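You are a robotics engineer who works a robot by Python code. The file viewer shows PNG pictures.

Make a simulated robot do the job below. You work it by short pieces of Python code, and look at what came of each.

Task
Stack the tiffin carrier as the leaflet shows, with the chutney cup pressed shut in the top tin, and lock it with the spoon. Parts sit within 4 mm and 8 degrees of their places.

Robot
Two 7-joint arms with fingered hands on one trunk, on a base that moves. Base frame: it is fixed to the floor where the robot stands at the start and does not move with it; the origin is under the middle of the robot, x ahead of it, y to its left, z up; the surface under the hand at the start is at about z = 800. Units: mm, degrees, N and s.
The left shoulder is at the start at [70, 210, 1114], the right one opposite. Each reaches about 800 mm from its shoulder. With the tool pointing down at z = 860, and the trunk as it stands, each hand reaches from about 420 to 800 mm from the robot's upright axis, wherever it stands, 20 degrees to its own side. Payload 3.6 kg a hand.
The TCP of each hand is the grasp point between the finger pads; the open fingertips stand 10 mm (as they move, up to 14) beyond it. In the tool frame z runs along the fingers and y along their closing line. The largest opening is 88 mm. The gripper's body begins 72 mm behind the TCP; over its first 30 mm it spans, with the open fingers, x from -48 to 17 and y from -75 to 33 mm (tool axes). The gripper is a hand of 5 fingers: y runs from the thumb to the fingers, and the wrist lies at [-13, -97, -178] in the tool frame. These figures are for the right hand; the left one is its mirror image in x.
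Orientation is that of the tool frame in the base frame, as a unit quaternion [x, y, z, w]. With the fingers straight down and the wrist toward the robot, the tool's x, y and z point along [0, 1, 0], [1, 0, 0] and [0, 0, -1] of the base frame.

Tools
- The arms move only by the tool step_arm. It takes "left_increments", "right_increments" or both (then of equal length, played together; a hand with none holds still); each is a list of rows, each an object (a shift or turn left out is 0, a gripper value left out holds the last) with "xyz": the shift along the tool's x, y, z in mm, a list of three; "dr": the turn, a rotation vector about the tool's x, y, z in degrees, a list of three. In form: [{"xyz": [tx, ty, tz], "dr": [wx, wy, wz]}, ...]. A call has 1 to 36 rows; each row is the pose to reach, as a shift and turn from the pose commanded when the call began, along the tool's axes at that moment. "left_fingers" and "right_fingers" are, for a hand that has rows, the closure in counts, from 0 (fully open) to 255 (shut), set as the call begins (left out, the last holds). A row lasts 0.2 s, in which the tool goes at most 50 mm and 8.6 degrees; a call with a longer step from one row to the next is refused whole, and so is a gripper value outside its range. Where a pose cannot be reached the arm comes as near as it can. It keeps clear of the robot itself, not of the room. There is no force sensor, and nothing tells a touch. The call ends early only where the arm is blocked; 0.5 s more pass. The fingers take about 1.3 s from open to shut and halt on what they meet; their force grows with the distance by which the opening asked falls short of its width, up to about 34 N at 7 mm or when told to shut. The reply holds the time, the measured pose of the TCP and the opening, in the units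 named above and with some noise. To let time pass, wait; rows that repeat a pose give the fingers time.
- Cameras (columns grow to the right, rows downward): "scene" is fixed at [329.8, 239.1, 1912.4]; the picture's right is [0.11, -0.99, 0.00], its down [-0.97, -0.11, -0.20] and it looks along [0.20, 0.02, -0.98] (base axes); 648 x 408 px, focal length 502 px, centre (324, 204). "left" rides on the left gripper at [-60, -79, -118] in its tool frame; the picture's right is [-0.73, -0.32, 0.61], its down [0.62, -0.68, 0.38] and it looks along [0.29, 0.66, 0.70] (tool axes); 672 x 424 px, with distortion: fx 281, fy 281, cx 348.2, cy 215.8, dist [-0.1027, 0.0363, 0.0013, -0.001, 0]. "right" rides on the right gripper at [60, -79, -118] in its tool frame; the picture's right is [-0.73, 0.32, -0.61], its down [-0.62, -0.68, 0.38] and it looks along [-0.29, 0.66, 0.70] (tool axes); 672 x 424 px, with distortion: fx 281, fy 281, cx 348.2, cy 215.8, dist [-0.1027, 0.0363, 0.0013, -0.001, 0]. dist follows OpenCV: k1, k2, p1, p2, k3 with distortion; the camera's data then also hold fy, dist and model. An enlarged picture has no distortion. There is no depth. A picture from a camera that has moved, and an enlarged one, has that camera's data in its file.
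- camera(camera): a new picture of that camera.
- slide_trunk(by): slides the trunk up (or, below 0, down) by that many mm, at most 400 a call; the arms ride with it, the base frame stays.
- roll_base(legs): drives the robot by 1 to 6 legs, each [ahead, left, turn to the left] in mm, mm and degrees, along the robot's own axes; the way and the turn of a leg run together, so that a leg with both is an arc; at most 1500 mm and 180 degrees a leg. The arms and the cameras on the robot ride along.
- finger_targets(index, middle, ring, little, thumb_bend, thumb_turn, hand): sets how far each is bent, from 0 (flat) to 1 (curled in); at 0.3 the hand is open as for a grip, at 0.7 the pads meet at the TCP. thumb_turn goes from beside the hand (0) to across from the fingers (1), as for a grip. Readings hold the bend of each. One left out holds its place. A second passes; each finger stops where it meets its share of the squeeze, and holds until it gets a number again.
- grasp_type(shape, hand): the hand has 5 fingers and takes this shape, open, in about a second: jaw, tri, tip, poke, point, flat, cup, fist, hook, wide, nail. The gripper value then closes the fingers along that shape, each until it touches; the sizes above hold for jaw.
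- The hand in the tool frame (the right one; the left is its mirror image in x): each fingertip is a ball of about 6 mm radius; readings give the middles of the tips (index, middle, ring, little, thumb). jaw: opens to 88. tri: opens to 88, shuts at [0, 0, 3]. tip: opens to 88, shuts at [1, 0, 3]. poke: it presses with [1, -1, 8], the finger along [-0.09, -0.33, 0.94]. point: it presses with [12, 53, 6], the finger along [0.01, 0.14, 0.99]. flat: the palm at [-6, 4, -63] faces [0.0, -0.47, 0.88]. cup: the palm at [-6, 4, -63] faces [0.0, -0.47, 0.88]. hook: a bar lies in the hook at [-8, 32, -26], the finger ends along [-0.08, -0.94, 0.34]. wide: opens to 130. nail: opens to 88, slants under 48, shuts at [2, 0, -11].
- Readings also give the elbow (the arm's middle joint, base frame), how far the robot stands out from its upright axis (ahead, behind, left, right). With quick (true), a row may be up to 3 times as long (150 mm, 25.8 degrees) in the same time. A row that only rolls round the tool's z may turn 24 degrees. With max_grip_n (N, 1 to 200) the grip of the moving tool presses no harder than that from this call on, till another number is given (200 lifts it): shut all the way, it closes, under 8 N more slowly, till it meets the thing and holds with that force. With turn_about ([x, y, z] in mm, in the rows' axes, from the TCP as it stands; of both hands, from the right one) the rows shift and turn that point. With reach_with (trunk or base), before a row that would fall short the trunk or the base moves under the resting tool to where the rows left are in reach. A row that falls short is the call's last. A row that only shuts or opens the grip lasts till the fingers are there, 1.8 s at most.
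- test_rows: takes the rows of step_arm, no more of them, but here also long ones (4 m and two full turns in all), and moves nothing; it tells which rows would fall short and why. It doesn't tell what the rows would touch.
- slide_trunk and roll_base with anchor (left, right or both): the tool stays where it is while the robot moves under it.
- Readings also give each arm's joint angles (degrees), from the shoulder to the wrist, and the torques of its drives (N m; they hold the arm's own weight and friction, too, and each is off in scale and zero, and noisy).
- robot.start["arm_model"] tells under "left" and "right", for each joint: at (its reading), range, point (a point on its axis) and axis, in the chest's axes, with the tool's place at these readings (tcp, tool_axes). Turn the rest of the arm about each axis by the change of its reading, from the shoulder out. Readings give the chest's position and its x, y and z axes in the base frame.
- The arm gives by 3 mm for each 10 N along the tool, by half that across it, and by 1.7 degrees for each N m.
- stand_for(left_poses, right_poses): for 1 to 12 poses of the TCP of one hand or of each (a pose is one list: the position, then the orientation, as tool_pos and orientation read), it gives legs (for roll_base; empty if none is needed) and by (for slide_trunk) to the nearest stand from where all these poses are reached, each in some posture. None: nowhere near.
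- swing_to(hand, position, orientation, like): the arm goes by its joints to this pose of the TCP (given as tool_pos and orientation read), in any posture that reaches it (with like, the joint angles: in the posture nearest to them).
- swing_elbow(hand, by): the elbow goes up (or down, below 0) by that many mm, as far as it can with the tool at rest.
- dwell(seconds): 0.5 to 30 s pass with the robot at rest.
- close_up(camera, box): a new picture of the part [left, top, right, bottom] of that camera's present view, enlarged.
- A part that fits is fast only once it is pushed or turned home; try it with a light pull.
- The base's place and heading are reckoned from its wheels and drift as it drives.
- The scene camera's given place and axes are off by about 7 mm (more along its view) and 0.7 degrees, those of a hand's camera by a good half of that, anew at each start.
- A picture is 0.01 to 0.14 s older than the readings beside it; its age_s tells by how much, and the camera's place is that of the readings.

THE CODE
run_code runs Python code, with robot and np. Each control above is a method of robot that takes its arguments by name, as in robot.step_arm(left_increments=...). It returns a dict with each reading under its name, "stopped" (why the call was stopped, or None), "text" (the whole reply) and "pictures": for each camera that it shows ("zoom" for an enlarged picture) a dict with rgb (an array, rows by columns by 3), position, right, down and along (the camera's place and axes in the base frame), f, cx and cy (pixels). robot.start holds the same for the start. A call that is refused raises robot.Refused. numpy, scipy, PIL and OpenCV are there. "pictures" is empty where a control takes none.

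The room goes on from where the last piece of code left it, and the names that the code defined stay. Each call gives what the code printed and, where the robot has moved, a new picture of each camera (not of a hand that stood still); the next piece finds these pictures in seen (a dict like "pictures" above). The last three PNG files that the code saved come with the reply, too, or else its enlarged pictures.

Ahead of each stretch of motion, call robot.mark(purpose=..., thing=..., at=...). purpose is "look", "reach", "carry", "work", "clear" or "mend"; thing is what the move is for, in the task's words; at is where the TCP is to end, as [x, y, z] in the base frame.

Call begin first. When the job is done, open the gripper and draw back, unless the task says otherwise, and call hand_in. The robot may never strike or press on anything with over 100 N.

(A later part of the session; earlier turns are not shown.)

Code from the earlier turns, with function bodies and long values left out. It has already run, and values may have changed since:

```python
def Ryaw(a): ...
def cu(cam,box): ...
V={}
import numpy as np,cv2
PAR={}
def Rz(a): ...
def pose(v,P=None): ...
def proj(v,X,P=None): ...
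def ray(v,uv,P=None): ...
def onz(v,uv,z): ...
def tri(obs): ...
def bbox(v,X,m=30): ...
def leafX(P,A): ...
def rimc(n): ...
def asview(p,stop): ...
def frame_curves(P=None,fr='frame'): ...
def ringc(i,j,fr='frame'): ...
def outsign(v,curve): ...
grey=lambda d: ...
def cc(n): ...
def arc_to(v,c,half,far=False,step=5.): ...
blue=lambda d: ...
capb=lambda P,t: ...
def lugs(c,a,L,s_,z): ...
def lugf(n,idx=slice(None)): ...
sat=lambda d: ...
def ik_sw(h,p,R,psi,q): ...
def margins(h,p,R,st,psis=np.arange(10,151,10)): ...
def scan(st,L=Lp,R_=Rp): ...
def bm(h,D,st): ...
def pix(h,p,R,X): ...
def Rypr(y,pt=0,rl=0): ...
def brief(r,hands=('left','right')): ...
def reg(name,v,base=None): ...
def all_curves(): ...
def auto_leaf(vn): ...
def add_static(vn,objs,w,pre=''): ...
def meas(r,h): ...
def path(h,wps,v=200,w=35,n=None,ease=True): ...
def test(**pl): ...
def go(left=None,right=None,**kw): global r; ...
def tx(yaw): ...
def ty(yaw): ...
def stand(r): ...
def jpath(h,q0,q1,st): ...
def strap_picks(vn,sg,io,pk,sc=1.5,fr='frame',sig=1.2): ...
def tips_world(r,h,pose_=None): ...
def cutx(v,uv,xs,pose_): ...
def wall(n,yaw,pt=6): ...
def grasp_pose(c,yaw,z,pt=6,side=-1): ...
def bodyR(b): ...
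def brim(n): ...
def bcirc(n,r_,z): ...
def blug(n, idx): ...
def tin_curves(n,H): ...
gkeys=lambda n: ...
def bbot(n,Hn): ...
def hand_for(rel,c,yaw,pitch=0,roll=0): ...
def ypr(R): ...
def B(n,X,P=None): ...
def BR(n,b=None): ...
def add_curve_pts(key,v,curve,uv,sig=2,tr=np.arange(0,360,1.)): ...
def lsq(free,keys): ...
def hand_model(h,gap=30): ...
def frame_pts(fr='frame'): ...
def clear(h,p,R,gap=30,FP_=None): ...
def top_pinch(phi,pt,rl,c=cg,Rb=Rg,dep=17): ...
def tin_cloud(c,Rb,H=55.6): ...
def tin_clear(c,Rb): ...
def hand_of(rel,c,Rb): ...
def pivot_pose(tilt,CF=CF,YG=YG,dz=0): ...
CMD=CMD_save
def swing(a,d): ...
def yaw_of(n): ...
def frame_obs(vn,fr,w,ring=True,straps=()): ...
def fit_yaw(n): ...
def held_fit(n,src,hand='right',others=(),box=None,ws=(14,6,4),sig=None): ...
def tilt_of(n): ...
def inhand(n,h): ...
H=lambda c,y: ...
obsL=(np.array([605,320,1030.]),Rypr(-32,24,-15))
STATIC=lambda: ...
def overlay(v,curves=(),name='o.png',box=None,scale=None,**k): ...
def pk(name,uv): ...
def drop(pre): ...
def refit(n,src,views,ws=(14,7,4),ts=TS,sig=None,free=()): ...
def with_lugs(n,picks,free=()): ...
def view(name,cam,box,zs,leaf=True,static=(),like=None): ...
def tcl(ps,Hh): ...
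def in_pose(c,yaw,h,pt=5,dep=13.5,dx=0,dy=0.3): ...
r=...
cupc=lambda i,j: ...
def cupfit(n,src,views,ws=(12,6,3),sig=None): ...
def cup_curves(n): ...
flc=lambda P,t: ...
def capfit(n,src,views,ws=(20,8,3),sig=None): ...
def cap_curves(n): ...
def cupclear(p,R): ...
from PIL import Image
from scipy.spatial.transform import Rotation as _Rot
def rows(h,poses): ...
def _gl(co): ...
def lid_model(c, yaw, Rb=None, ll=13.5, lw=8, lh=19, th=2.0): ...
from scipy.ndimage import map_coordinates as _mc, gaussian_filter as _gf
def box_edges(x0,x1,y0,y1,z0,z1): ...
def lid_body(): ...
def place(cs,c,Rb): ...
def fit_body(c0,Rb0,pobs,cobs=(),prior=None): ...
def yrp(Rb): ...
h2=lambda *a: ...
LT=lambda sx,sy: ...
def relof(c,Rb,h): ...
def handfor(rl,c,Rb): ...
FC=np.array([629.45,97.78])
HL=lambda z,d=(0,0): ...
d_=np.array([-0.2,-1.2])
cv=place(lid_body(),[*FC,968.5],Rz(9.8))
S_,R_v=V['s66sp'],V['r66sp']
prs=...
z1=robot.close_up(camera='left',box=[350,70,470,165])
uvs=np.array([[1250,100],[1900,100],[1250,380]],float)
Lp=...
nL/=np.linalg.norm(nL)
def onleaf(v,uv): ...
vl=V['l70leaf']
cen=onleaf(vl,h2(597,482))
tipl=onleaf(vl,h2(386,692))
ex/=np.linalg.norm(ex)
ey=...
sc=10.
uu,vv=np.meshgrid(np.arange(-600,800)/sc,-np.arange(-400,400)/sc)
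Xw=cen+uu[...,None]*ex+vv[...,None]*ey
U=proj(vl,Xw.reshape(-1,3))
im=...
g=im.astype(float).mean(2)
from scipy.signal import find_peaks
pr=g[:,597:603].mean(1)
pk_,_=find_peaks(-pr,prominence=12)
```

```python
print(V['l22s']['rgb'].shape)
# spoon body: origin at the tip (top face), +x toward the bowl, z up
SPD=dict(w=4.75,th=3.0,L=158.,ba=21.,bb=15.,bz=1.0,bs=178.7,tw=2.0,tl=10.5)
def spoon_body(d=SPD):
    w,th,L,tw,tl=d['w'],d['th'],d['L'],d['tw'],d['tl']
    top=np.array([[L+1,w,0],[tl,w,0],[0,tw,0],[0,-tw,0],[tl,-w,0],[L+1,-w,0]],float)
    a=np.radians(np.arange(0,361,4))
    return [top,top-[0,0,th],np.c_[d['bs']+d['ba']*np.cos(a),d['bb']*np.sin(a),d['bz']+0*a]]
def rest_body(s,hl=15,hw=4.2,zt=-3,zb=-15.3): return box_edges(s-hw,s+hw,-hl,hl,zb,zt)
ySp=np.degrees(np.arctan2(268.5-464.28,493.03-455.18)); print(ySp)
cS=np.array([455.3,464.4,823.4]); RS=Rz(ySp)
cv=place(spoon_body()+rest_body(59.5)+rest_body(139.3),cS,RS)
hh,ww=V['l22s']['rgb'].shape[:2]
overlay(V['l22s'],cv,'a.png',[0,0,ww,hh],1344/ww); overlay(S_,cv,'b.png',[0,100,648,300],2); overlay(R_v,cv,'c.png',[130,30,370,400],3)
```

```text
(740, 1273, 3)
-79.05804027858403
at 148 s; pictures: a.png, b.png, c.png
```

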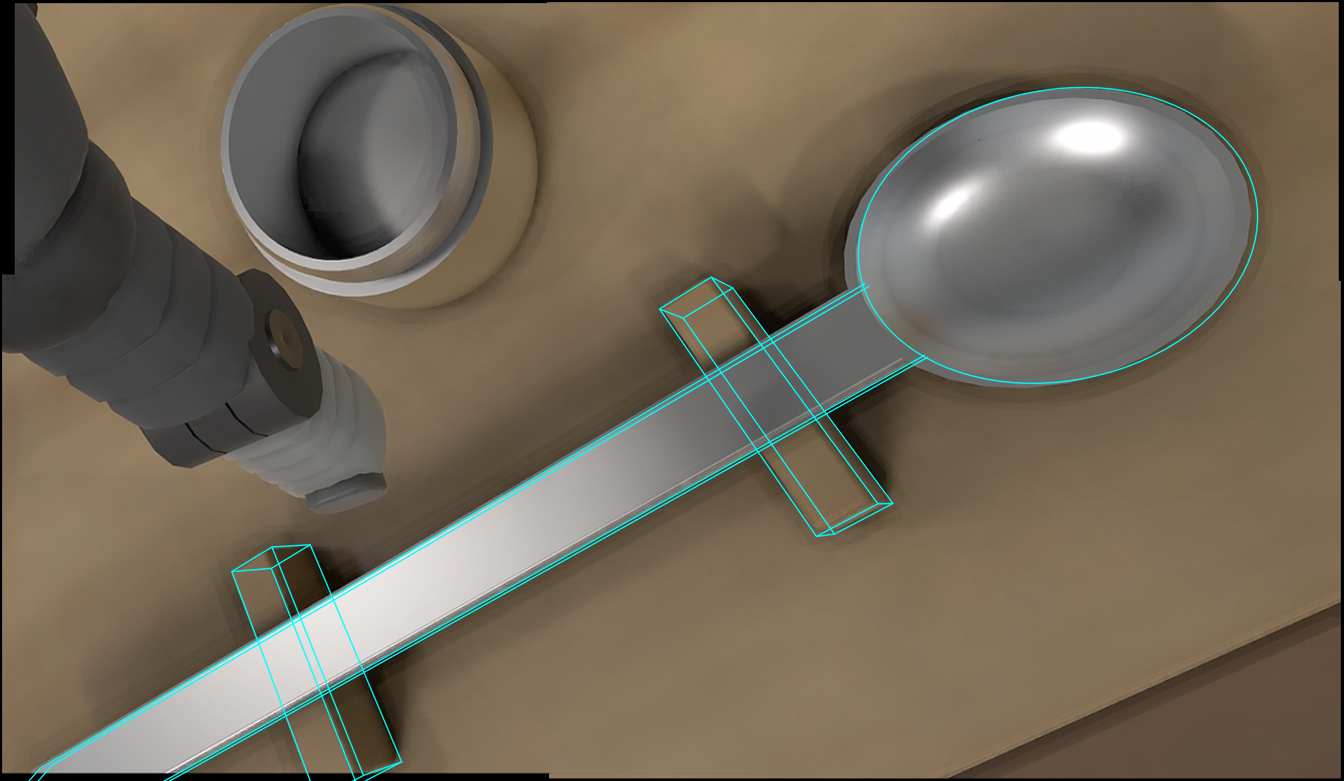

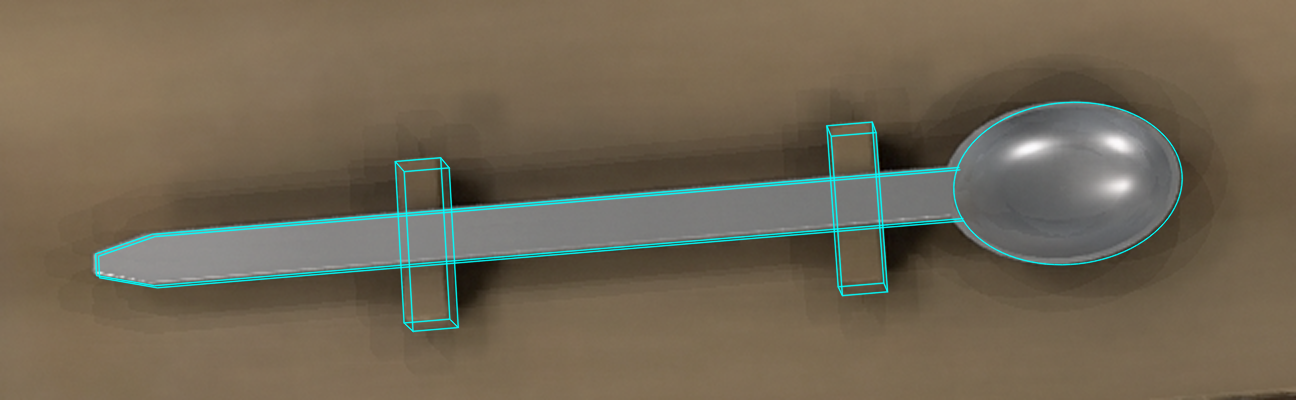

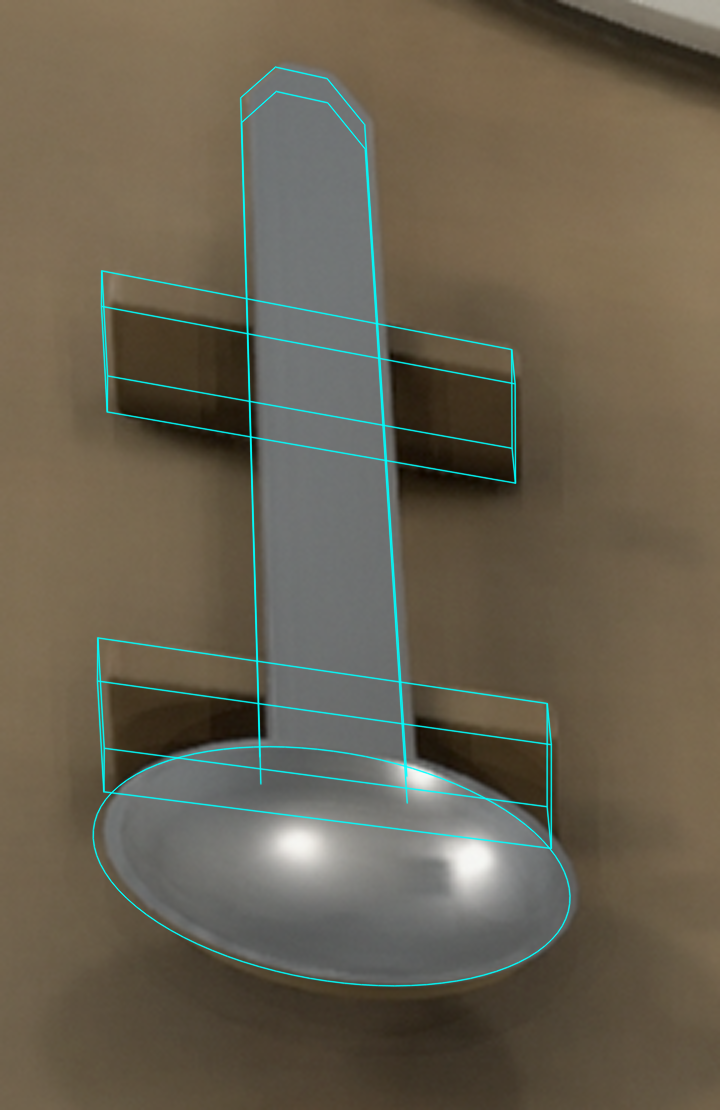

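```python
SPD.update(bs=178.0,bz=1.5,L=157.)
cS=np.array([455.55,464.45,823.4])
def Rlean(yaw,t): return Ryaw(yaw)@_Rot.from_euler('y',t,degrees=True).as_matrix()
PIN=np.array([1.0,-0.3,2.7]); SG=152.3
gS=cS+RS@np.array([SG,0,-1.8])
ax=np.array([-np.sin(np.radians(9.8)),np.cos(np.radians(9.8)),0]) # frame axis, to the left
def insP(btip,z=978.8): return np.array([*FC,z])+ax*(btip-SG)
st=stand(r)
print(gS,insP(-75),insP(84))
print([ (j['range']) for j in robot.start['arm_model']['right']['joints']] if 'joints' in robot.start['arm_model']['right'] else robot.start['arm_model']['right'].keys())
for t in (10,20,30,40):
    for nm,pt0,yw in (('pick',gS,ySp+90),('start',insP(-75),9.8),('end',insP(84),9.8)):
        R_=Rlean(yw,t); m=margins('right',pt0-R_@PIN,R_,st)
        m2=sorted(m,key=lambda a:-a[0])
        print(t,nm,[round(float(a[0])) for a in m], np.round(m2[0][1]) if m2 else None)
brief(r,['right'])
```

```text
[484.46 314.92 821.6 ] [ 668.14 -126.2   978.8 ] [641.08  30.48 978.8 ]
dict_keys(['at', 'range', 'point', 'axis', 'slides', 'tcp', 'tool_axes'])
10 pick [1, -1, -1, -1, -1, 1, 3, 5, 9, 12, 17, 15, 10, 5, -1] [  84.   -4. -124.   94.   36.  -64.  127.]
10 start [-18, -14, -8, -3, 4, 10, 17, 24, 32, 36, 11, -6, -17, -25, -32] [ 100.   73. -111.  102.   76.  -41.   39.]
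10 end [-20, -17, -13, -8, -3, 3, 9, 15, 22, 29, 24, 11, 0, -9, -16] [  96.   55. -107.  112.   57.  -52.   73.]
20 pick [9, 8, 8, 8, 9, 10, 12, 14, 17, 20, 22, 15, 9, 3, -2] [  83.    1. -125.   98.   26.  -58.  137.]
20 start [-16, -11, -5, 1, 8, 15, 22, 30, 38, 38, 11, -6, -18, -27, -32] [  96.   75. -109.   98.   92.  -36.   28.]
20 end [-16, -12, -7, -1, 5, 11, 18, 25, 32, 33, 22, 8, -3, -12, -19] [  95.   59. -108.  111.   61.  -42.   72.]
30 pick [18, 18, 18, 19, 20, 21, 22, 23, 25, 27, 20, 13, 4, -3, -5] [  75.   10. -119.  100.   14.  -54.  139.]
30 start [-14, -9, -2, 5, 12, 19, 26, 34, 41, 43, 14, -5, -17, -26, -32] [  90.   76. -104.   93.  111.  -33.   13.]
30 end [-11, -6, 0, 6, 13, 20, 27, 35, 35, 35, 21, 6, -5, -14, -22] [  92.   63. -107.  109.   68.  -31.   68.]
40 pick [26, 29, 30, 31, 32, 32, 33, 33, 32, 21, 11, 0, -5, -1, -7] [  58.   19. -103.  100.    3.  -48.  130.]
40 start [-13, -6, 0, 7, 14, 21, 28, 35, 42, 33, 17, -1, -15, -25, -33] [ 54.  75. -64.  88. 119. -39.   5.]
40 end [-7, -1, 6, 13, 20, 28, 36, 38, 38, 38, 22, 6, -6, -15, -23] [  87.   65. -105.  106.   80.  -22.   59.]
t 148.3 stopped None
right [678.4, -109.4, 1030.5] ypr [ 49.87 -22.18  15.02] gap 47.3 q [89.9, 72.4, -99.7, 82.4, 149.7, -45.3, -58.1] 
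   tq [7.76, -0.52, 5.44, -0.84, 0.39, 0.01, 0.31] tips [[7.4, 29.7, 3.4], [-7.4, 30.5, 2.6], [-20.9, -6.5, -46.1], [-31.0, -6.6, -51.1], [0.2, -30.4, 3.8]] bend [0.49, 0.48, 0.95, 0.96, 0.49, 1.0]
robot [68.0, 121.8, 9.6] chest [72.8, 120.8, 1206.7]
at 148 s; pictures: none, as the robot has not moved
```

```python
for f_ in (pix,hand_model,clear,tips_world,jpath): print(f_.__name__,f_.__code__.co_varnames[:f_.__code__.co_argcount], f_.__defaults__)
print(obsL[0],ypr(obsL[1]))
hm=hand_model('right',30) if hand_model.__code__.co_argcount==2 else None
print(type(hm), getattr(hm,'shape',None), hm[0].shape if isinstance(hm,tuple) else '')
print(hm if not isinstance(hm,tuple) else np.c_[hm[0],hm[1]][::4])
```

```text
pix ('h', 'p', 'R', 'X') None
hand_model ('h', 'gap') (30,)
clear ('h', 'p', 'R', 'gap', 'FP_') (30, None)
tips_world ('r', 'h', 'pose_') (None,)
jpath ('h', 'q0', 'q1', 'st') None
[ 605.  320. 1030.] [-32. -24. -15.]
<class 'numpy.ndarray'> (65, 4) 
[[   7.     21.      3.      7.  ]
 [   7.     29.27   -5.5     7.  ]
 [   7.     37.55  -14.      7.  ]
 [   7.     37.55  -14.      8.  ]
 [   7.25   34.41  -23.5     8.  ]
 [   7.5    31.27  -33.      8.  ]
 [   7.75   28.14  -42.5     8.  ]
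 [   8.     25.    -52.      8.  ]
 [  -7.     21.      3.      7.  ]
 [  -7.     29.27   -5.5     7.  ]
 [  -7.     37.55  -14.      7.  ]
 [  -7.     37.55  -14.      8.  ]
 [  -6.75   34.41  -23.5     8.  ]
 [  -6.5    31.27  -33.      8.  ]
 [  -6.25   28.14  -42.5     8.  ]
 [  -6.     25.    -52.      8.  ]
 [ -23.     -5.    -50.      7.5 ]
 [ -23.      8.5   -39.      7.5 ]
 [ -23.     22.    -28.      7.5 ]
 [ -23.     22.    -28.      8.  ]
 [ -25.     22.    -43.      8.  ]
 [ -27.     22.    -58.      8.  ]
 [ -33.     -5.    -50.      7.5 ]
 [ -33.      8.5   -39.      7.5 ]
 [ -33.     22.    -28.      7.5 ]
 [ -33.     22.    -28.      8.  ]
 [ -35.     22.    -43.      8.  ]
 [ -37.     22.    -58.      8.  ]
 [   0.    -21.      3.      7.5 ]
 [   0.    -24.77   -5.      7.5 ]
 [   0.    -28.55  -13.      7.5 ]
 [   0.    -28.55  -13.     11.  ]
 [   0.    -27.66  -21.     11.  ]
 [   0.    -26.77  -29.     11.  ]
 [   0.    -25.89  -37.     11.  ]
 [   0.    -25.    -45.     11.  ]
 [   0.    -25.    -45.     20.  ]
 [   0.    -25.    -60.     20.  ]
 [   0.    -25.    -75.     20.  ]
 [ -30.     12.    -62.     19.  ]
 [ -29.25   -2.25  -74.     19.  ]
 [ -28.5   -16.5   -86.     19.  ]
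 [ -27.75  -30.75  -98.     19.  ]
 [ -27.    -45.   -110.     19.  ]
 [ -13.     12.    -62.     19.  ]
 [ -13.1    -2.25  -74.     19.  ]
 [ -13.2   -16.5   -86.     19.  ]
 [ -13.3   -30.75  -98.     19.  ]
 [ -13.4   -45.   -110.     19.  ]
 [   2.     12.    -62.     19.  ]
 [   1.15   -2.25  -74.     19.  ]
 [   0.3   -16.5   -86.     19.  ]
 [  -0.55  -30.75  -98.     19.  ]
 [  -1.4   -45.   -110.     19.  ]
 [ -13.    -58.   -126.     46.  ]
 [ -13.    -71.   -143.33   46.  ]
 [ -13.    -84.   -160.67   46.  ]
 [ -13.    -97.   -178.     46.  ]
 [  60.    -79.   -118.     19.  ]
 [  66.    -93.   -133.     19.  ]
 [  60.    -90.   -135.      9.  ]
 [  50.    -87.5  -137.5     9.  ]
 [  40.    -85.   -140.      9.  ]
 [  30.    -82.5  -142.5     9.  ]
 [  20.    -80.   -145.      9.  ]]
at 148 s; pictures: none, as the robot has not moved
```

```python
LEAN=20
Rp=Rlean(ySp+90,LEAN); gP=gS-Rp@PIN
Ri=Rlean(9.8,LEAN)
def hand_pts(h,p_,R_,gap=30):
    m=hand_model(h,gap); return p_+m[:,:3]@R_.T,m[:,3]
def hh_dist(a,b):
    (A,ra),(Bq,rb)=a,b; return (np.linalg.norm(A[:,None]-Bq[None],axis=2)-ra[:,None]-rb[None]).min()
def stack_clear(A,ra):
    rr=np.hypot(A[:,0]-FC[0],A[:,1]-FC[1]); return (np.hypot(np.maximum(rr-64,0),np.maximum(A[:,2]-1002,0))-ra).min()
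keyp=np.array([[619.5,155.4,979],[639.4,40.2,979],[*gS],[650,-30,979],[668,-126,979],[900,0,880]])
for pL,a in [((605,320,1030),(-32,24,-15)),((620,360,1020),(-35,24,-15)),((600,400,1010),(-40,24,-15)),((640,380,1030),(-45,20,-15)),((580,420,1000),(-35,28,-15)),((600,400,1010),(-40,15,-25))]:
    pL=np.array(pL,float); RLo=Rypr(*a)
    m=margins('left',pL,RLo,st)
    print(pL,a,'cam',pL+RLo@[-60,-79,-118],'wrist',pL+RLo@[13,-97,-178],'marg',[round(float(x[0])) for x in m])
    print('   px',np.round(pix('left',pL,RLo,keyp)).tolist())
    print('   dist',[round(hh_dist(hand_pts('left',pL,RLo),hand_pts('right',gP+d,Rp))) for d in ([0,0,0],[0,-20,70],[0,-80,130])])
```

```text
[ 605.  320. 1030.] (-32, 24, -15) cam [ 484.6   362.91 1116.18] wrist [ 502.77  453.01 1144.54] marg [-4, 3, 11, 18, 26, 34, 41, 41, 41, 41, 25, 12, 1, -9, -17]
Traceback (most recent call last):
  File "code128", line 15, in <module>
    print('   px',np.round(pix('left',pL,RLo,keyp)).tolist())
                  ~~~~~~~~^^^^^^^^^^^^^^^^^^^^^^^^^
ValueError: setting an array element with a sequence. The requested array has an inhomogeneous shape after 1 dimensions. The detected shape was (2,) + inhomogeneous part.
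at 148 s; pictures: none, as the robot has not moved
```

```python
for pL,a in [((605,320,1030),(-32,24,-15)),((620,360,1020),(-35,24,-15)),((600,400,1010),(-40,24,-15)),((640,380,1030),(-45,20,-15)),((580,420,1000),(-35,28,-15)),((600,400,1010),(-40,15,-25))]:
    pL=np.array(pL,float); RLo=Rypr(*a)
    m=margins('left',pL,RLo,st)
    print(pL,a,'cam',pL+RLo@[-60,-79,-118],'wrist',pL+RLo@[13,-97,-178],'marg',[round(float(x[0])) for x in m])
    print('   px',np.round(pix('left',pL,RLo,keyp)[0]).tolist())
    print('   dist',[round(hh_dist(hand_pts('left',pL,RLo),hand_pts('right',gP+d,Rp))) for d in ([0,0,0],[0,-20,70],[0,-80,130])])
```

```text
[ 605.  320. 1030.] (-32, 24, -15) cam [ 484.6   362.91 1116.18] wrist [ 502.77  453.01 1144.54] marg [-4, 3, 11, 18, 26, 34, 41, 41, 41, 41, 25, 12, 1, -9, -17]
   px [[488.0, 173.0], [514.0, 117.0], [728.0, 634.0], [526.0, 93.0], [536.0, 69.0], [406.0, 175.0]]
   dist [135, 96, 105]
[ 620.  360. 1020.] (-35, 24, -15) cam [ 502.01  409.15 1106.18] wrist [ 524.87  498.18 1134.54] marg [-5, 2, 9, 16, 23, 31, 38, 45, 40, 35, 27, 13, 1, -9, -17]
   px [[507.0, 141.0], [523.0, 95.0], [775.0, 537.0], [530.0, 76.0], [536.0, 56.0], [409.0, 164.0]]
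   dist [153, 124, 142]
[ 600.  400. 1010.] (-40, 24, -15) cam [ 486.74  459.25 1096.18] wrist [ 517.28  545.94 1124.54] marg [-11, -4, 3, 10, 17, 24, 31, 37, 41, 44, 27, 12, 0, -11, -20]
   px [[479.0, 121.0], [490.0, 88.0], [659.0, 381.0], [496.0, 73.0], [500.0, 58.0], [392.0, 160.0]]
   dist [157, 137, 157]
[ 640.  380. 1030.] (-45, 20, -15) cam [ 536.8   444.43 1124.68] wrist [ 576.23  526.68 1155.23] marg [-13, -7, -1, 5, 11, 18, 23, 29, 33, 37, 30, 17, 6, -5, -14]
   px [[493.0, 133.0], [493.0, 93.0], [723.0, 417.0], [493.0, 76.0], [492.0, 60.0], [382.0, 165.0]]
   dist [183, 157, 171]
[ 580.  420. 1000.] (-35, 28, -15) cam [ 457.33  472.43 1077.26] wrist [ 478.64  562.54 1103.3 ] marg [-7, 0, 8, 15, 23, 30, 37, 39, 45, 46, 25, 8, -5, -15, -24]
   px [[489.0, 114.0], [507.0, 84.0], [654.0, 366.0], [515.0, 70.0], [523.0, 56.0], [414.0, 158.0]]
   dist [155, 139, 165]
[ 600.  400. 1010.] (-40, 15, -25) cam [ 512.41  467.61 1117.35] wrist [ 553.26  552.8  1135.41] marg [-19, -13, -7, 0, 6, 12, 18, 24, 28, 32, 30, 16, 4, -7, -16]
   px [[460.0, 126.0], [470.0, 93.0], [571.0, 367.0], [475.0, 78.0], [478.0, 63.0], [360.0, 145.0]]
   dist [159, 138, 157]
at 148 s; pictures: none, as the robot has not moved
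```

```python
oL=(np.array([545,385,1025.]),Rypr(-35,20,-22))
print('cam',oL[0]+oL[1]@[-60,-79,-118],np.round(pix('left',*oL,keyp)[0]).tolist(),[round(float(x[0])) for x in margins('left',*oL,st)])
pc_,Rc_=CMD['left']
plL=path('left',[(pc_+[0,0,42],Rc_),(np.array([612,165,1045.]),Rypr(2,3,-3)),oL],v=200)
preP=gP-65*Rp[:,2]
pr_,Rr_=CMD['right']
plR=path('right',[(np.array([560,-60,1035.]),Rlean(32,17)),(np.array([485,130,985.]),Rlean(15,LEAN)),(preP,Rp)],v=200)
print(len(plL),len(plR))
n_=max(len(plL),len(plR)+2)
plR2=[CMD['right']]*(n_-len(plR))+plR; plL2=plL+[plL[-1]]*(n_-len(plL))
for (a,Ra),(b,Rb_) in zip(plL2,plR2):
    A=hand_pts('left',a,Ra,45); Bq=hand_pts('right',b,Rb_,40)
    print(a,b,ypr(Rb_),round(hh_dist(A,Bq)),clear('left',a,Ra,45)[0],round(stack_clear(*Bq)))
test(left=plL2,right=plR2)
```

```text
cam [ 440.69  444.09 1121.91] [[439.0, 149.0], [461.0, 113.0], [529.0, 383.0], [471.0, 98.0], [481.0, 81.0], [371.0, 161.0]] [-17, -9, -2, 6, 14, 22, 30, 37, 35, 34, 19, 3, -9, -18, -26]
12 16
[ 629.22   96.65 1007.68] [ 680. -110. 1030.] [ 50. -22.  15.] 160 39 128
[ 624.73  114.46 1025.72] [ 680. -110. 1030.] [ 50. -22.  15.] 182 38 128
[ 617.89  141.06 1038.74] [ 664.24 -103.44 1030.66] [ 47.47 -19.16  15.69] 200 34 118
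[ 609.07  173.4  1041.98] [ 638.46  -92.69 1031.73] [ 43.49 -14.47  16.52] 218 36 104
[ 600.15  203.91 1041.46] [ 609.82  -80.76 1032.92] [39.23 -9.2  17.04] 235 48 92
[ 591.18  233.35 1038.79] [ 582.09  -67.42 1033.48] [35.06 -3.91 17.16] 249 69 82
[ 582.22  262.8  1036.11] [ 559.63  -46.03 1030.39] [31.19 -0.02 17.14] 257 93 68
[ 573.25  292.24 1033.43] [ 542.71  -16.2  1023.47] [28.08 -0.08 17.69] 256 120 48
[ 564.28  321.69 1030.76] [ 529.     18.53 1014.33] [24.97 -0.11 18.24] 252 148 29
[ 555.31  351.14 1028.08] [ 515.29   53.26 1005.19] [21.87 -0.11 18.79] 247 176 16
[ 548.59  373.22 1026.07] [501.58  87.99 996.06] [18.76 -0.08 19.34] 237 198 15
[ 545.  385. 1025.] [491.33 122.23 984.28] [15.65 -0.02 19.89] 218 210 27
[ 545.  385. 1025.] [486.43 155.7  968.42] [14.35  0.   20.  ] 191 210 37
[ 545.  385. 1025.] [486.57 188.46 948.71] [13.53  0.   20.  ] 167 210 45
[ 545.  385. 1025.] [487.44 221.12 928.45] [12.71  0.   20.  ] 148 210 60
[ 545.  385. 1025.] [488.32 253.77 908.18] [11.89  0.   20.  ] 128 210 79
[ 545.  385. 1025.] [488.98 278.26 892.98] [11.27  0.   20.  ] 117 210 97
[ 545.  385. 1025.] [489.33 291.32 884.88] [10.94  0.   20.  ] 114 210 106
every row is in reach
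left fingertips at the last pose, as now bent (base frame): [[558.0, 374.0, 1028.0], [545.0, 415.0, 1064.0], [553.0, 428.0, 1064.0], [558.0, 438.0, 1064.0], [530.0, 393.0, 1017.0]]
right fingertips at the last pose, as now bent (base frame): [[517.0, 304.0, 885.0], [520.0, 290.0, 880.0], [490.0, 255.0, 922.0], [491.0, 244.0, 923.0], [459.0, 286.0, 883.0]]
at 148 s; pictures: scene
```

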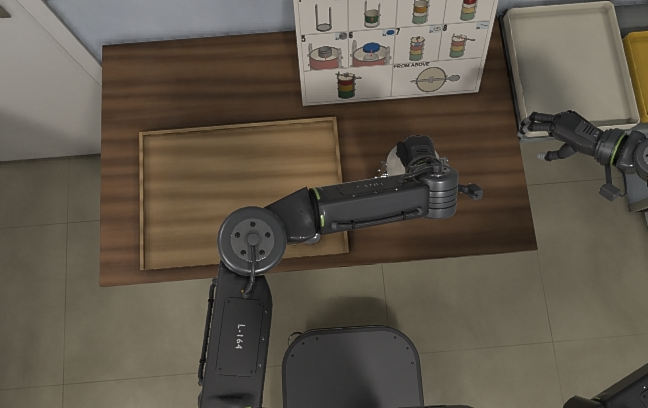

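```python
robot.mark(purpose='clear',thing='lid',at=[float(x) for x in oL[0]])
go(left=[CMD['left']]*2,left_fingers=130)
rr_=robot.grasp_type(shape='tip',hand='right')
plR=path('right',[(np.array([550,-60,1045.]),Rlean(32,17)),(np.array([472,135,1005.]),Rlean(15,LEAN)),(preP,Rp)],v=210)
n_=max(len(plL),len(plR)+2)
plR2=[CMD['right']]*(n_-len(plR))+plR; plL2=plL+[plL[-1]]*(n_-len(plL))
print(min(round(stack_clear(*hand_pts('right',b,Rb_,40))) for b,Rb_ in plR2), min(round(hh_dist(hand_pts('left',a,Ra,45),hand_pts('right',b,Rb_,40))) for (a,Ra),(b,Rb_) in zip(plL2,plR2)))
robot.mark(purpose='reach',thing='spoon',at=[float(x) for x in gP])
go(left=plL2,right=plR2,right_fingers=175)
view('l71','left',[300,20,640,424],3.2)
cv=place(lid_body(),[*FC,968.5],Rz(9.8))+frame_curves(fr='frame2')
overlay(V['l71'],cv,'a.png',bbox(V['l71'],place(lid_body(),[*FC,968.5],Rz(9.8)),60))
```

```text
t 150.2 stopped None
left [629.0, 96.7, 988.0] ypr [ 8.27 -0.56  0.94] gap 43.4 q [93.4, -1.6, -101.3, 81.0, 56.8, -76.4, 88.4] 
   tq [15.08, 0.89, 4.54, -0.66, -0.43, 0.03, 0.07] tips [[0.7, 26.4, 2.5], [7.0, -3.6, -39.9], [20.7, -5.2, -47.2], [31.1, -7.6, -53.4], [-0.8, -28.7, 2.1]] bend [0.5, 0.93, 0.95, 0.97, 0.5, 1.0]
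robot [68.0, 121.8, 9.6] chest [73.1, 120.7, 1206.6]
   err left [-0.22  0.05  0.39] [ 0.19 -0.09  0.08]
33 114
t 156.2 stopped None
left [544.9, 385.5, 1023.9] ypr [-34.84 -19.92 -22.14] gap 43.4 q [83.8, 67.9, -92.4, 104.0, 132.4, -34.5, -32.1] 
   tq [11.17, 1.14, 5.29, 0.53, 0.29, 0.46, 0.07] tips [[0.7, 26.4, 2.5], [7.0, -3.6, -39.9], [21.3, -6.5, -45.8], [29.7, -6.8, -51.7], [-0.8, -28.7, 2.1]] bend [0.5, 0.93, 0.95, 0.96, 0.5, 1.0]
right [488.4, 291.0, 887.0] ypr [10.98  0.13 19.89] gap 26.8 q [79.8, 14.4, -108.3, 111.0, 29.4, -68.6, 120.5] 
   tq [9.94, -0.15, 4.92, 0.61, -0.64, -0.07, 0.22] tips [[0.2, 19.7, 3.5], [-7.3, -3.0, -38.4], [-20.9, -6.5, -46.1], [-30.5, -6.8, -51.6], [0.5, -20.5, 2.7]] bend [0.57, 0.93, 0.95, 0.96, 0.58, 1.0]
robot [68.0, 121.8, 9.6] chest [72.1, 124.5, 1199.5]
   err left [-0.1  0.5 -1.1] [-0.06  0.14  0.11]
   err right [-0.93 -0.32  2.12] [-0.14  0.11  0.04]
leaf l71 59
leaf l71 63
l71 [-0.12 -0.05  0.57 -0.04 -0.06 -0.07]
leaf_l71 n126 0.07
at 156 s; pictures: scene, right, left, a.png
```

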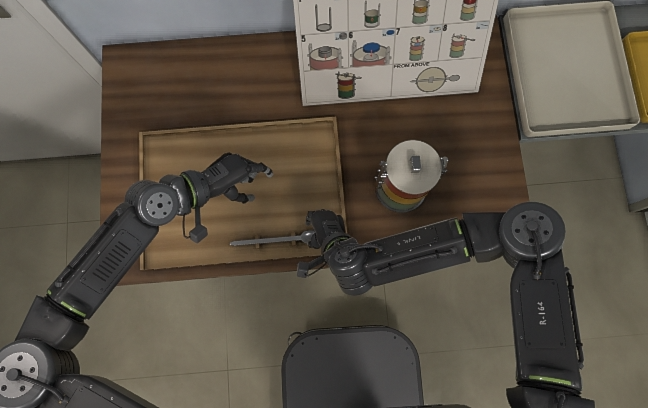

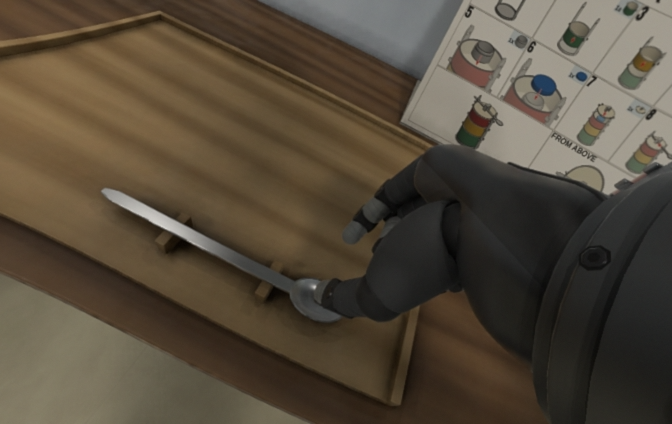

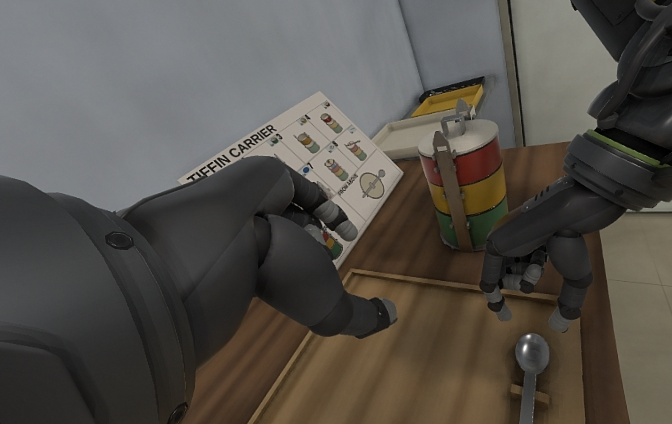

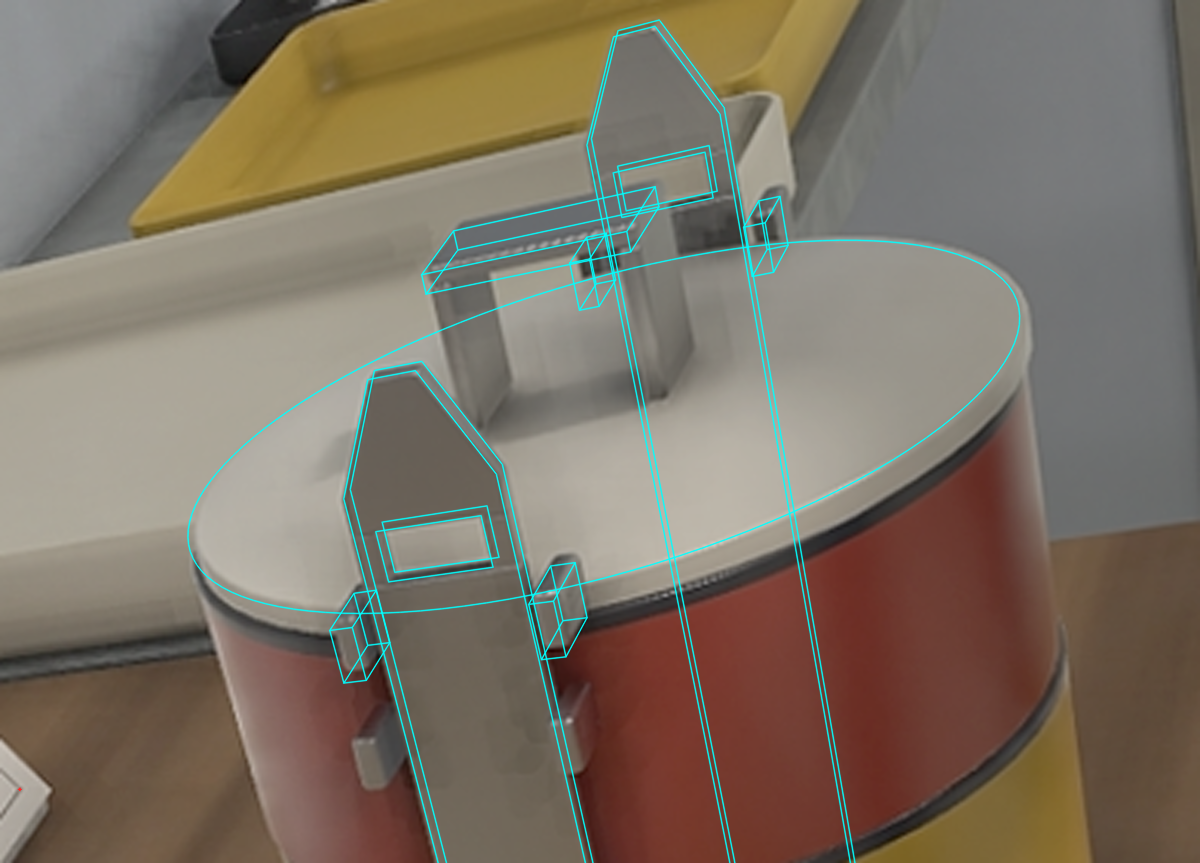

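```python
view('r71','right',[80,0,672,350],2.6,like='r70')
cv=place(spoon_body()+rest_body(59.5)+rest_body(139.3),cS,RS)
V['r71a']=asview(cu('right',[230,240,357,330]),'r71')
V['r71b']=asview(cu('right',[90,175,217,260]),'r71')
overlay(V['r71a'],cv,'a.png',[0,0,672,424],2); overlay(V['r71b'],cv,'b.png',[0,0,672,424],2)
V['l71a']=asview(cu('left',[470,330,600,420]),'l71')
overlay(V['l71a'],cv,'c.png',[0,0,672,424],2)
```

```text
leaf r71 103
leaf r71 106
r71 [ 0.05 -0.08 -0.02  0.05  0.02 -0.  ]
leaf_r71 n212 0.05
at 156 s; pictures: a.png, b.png, c.png
```

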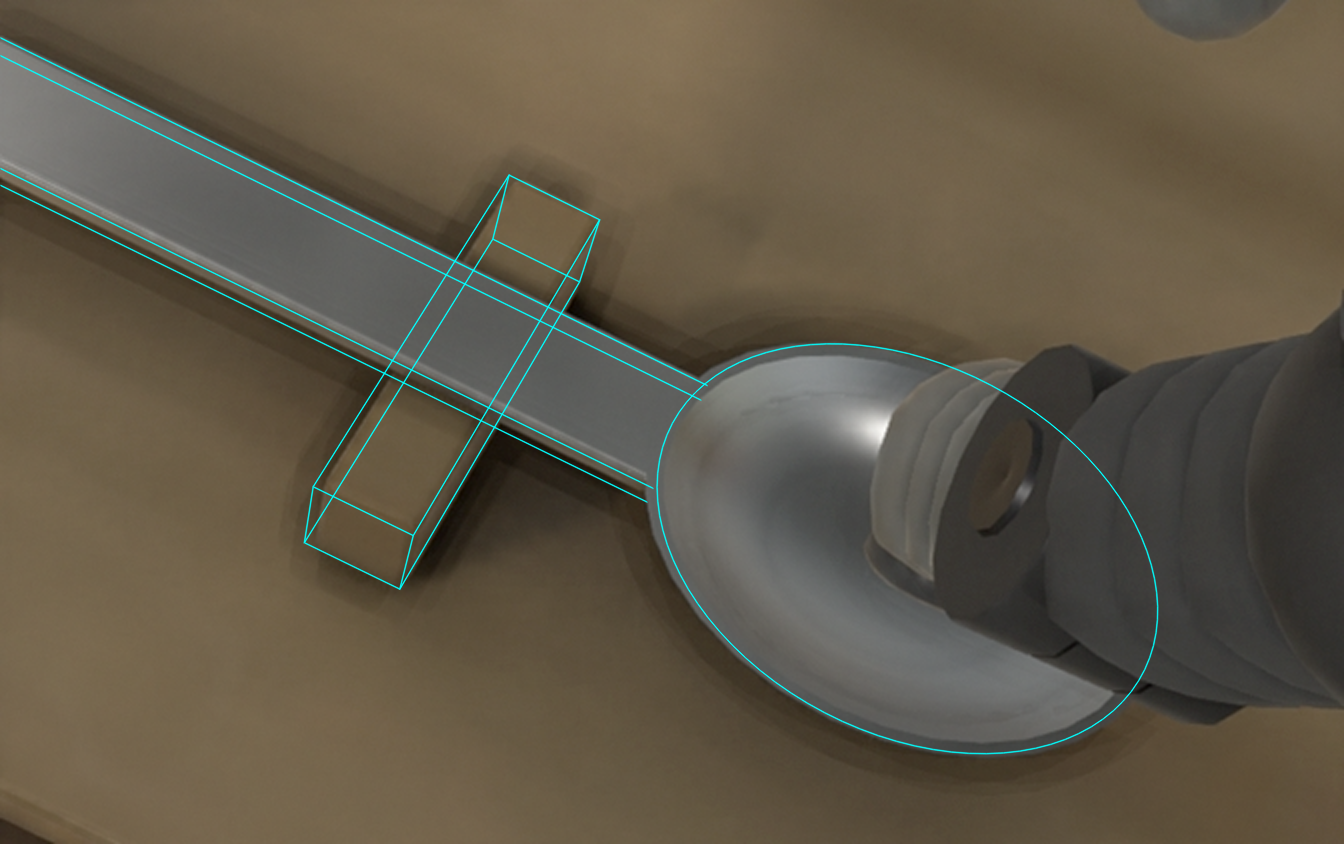

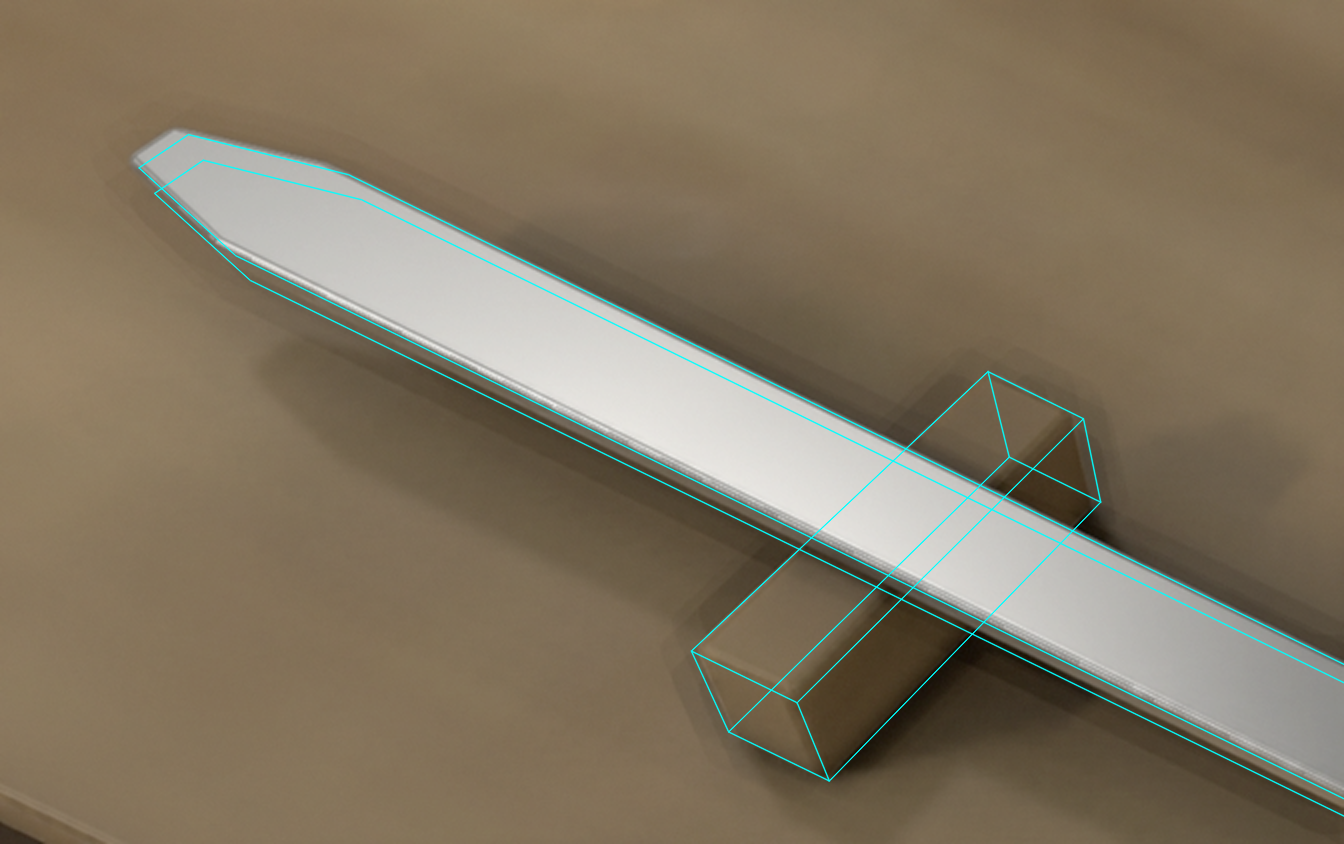

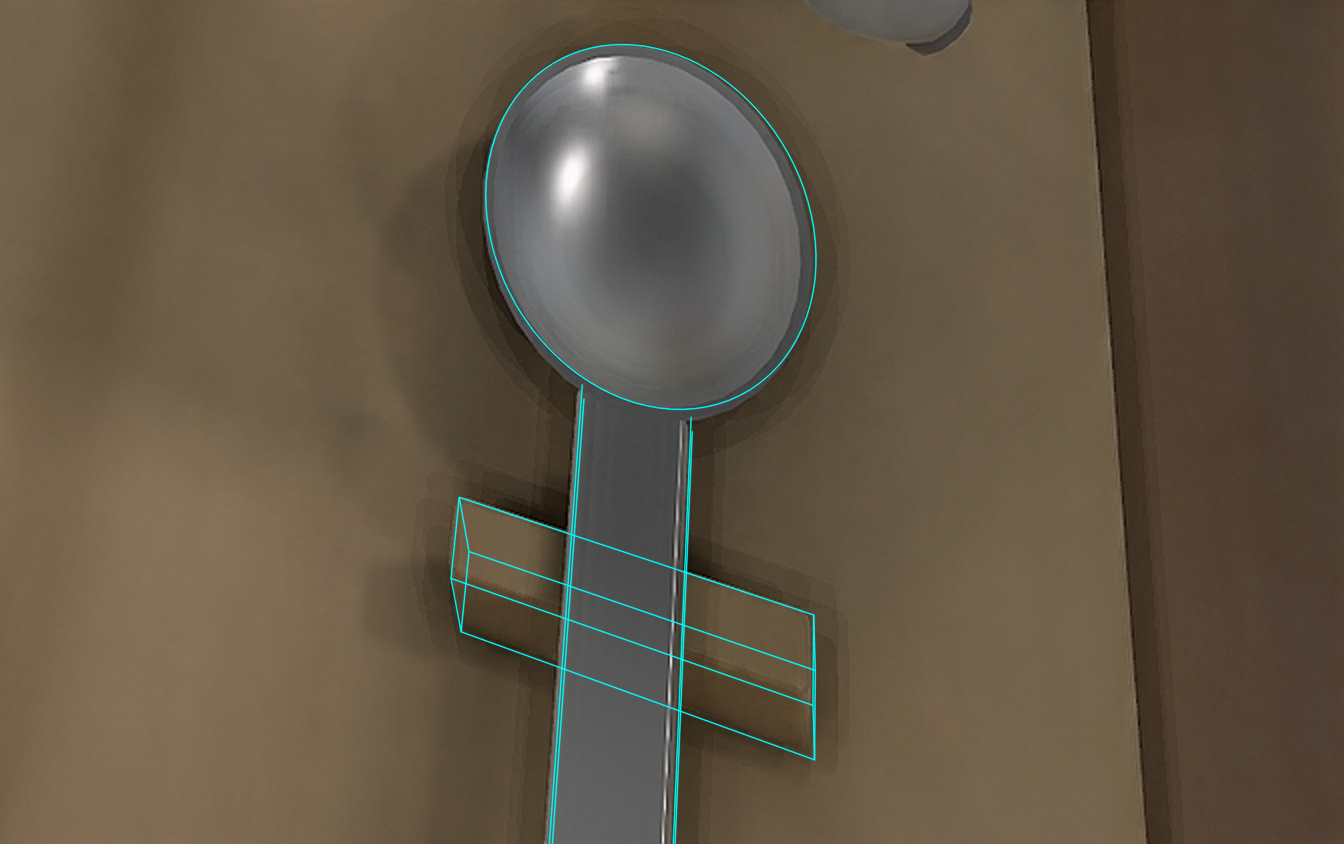

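```python
cS=np.array([455.55,464.45,823.6])+RS@[-0.6,0,0]
SPD.update(bs=178.3,bz=0.6,L=157.3); SG=152.6
gS=cS+RS@np.array([SG,0,-1.8]); PIN=np.array([0.6,-0.3,3.0]); gP=gS-Rp@PIN
print(gS,gP)
go(right=path('right',[(gP+[0.4,0,-0.5],Rp)],v=60))
view('r72','right',[80,0,672,350],2.6,like='r71')
def handpose(h,name):
    v=V[name]; 
    return pose(v)
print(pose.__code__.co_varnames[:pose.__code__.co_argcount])
V['r72a']=asview(cu('right',[270,200,420,310]),'r72')
V['l72a']=asview(cu('left',[470,330,600,420]),'l71')
cv=place(spoon_body()+rest_body(60.1)+rest_body(139.9),cS,RS)
overlay(V['r72a'],cv,'a.png',[0,0,672,424],2); overlay(V['l72a'],cv,'b.png',[0,0,672,424],2)
print(tips_world(r,'right'))
```

```text
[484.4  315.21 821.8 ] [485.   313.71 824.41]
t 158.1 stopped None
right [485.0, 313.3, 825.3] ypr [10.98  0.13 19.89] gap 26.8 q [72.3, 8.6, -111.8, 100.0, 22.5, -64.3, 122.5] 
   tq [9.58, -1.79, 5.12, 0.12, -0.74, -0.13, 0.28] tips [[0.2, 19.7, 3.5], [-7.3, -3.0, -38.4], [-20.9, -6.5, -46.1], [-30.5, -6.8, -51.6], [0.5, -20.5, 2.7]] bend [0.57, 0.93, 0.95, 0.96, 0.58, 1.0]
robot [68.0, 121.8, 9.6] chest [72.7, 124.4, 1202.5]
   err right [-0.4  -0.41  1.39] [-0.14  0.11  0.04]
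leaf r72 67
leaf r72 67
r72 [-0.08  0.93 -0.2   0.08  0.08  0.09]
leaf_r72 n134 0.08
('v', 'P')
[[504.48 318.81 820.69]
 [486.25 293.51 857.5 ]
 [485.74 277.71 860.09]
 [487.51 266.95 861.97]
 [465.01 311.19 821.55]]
at 158 s; pictures: scene, right, a.png, b.png
```

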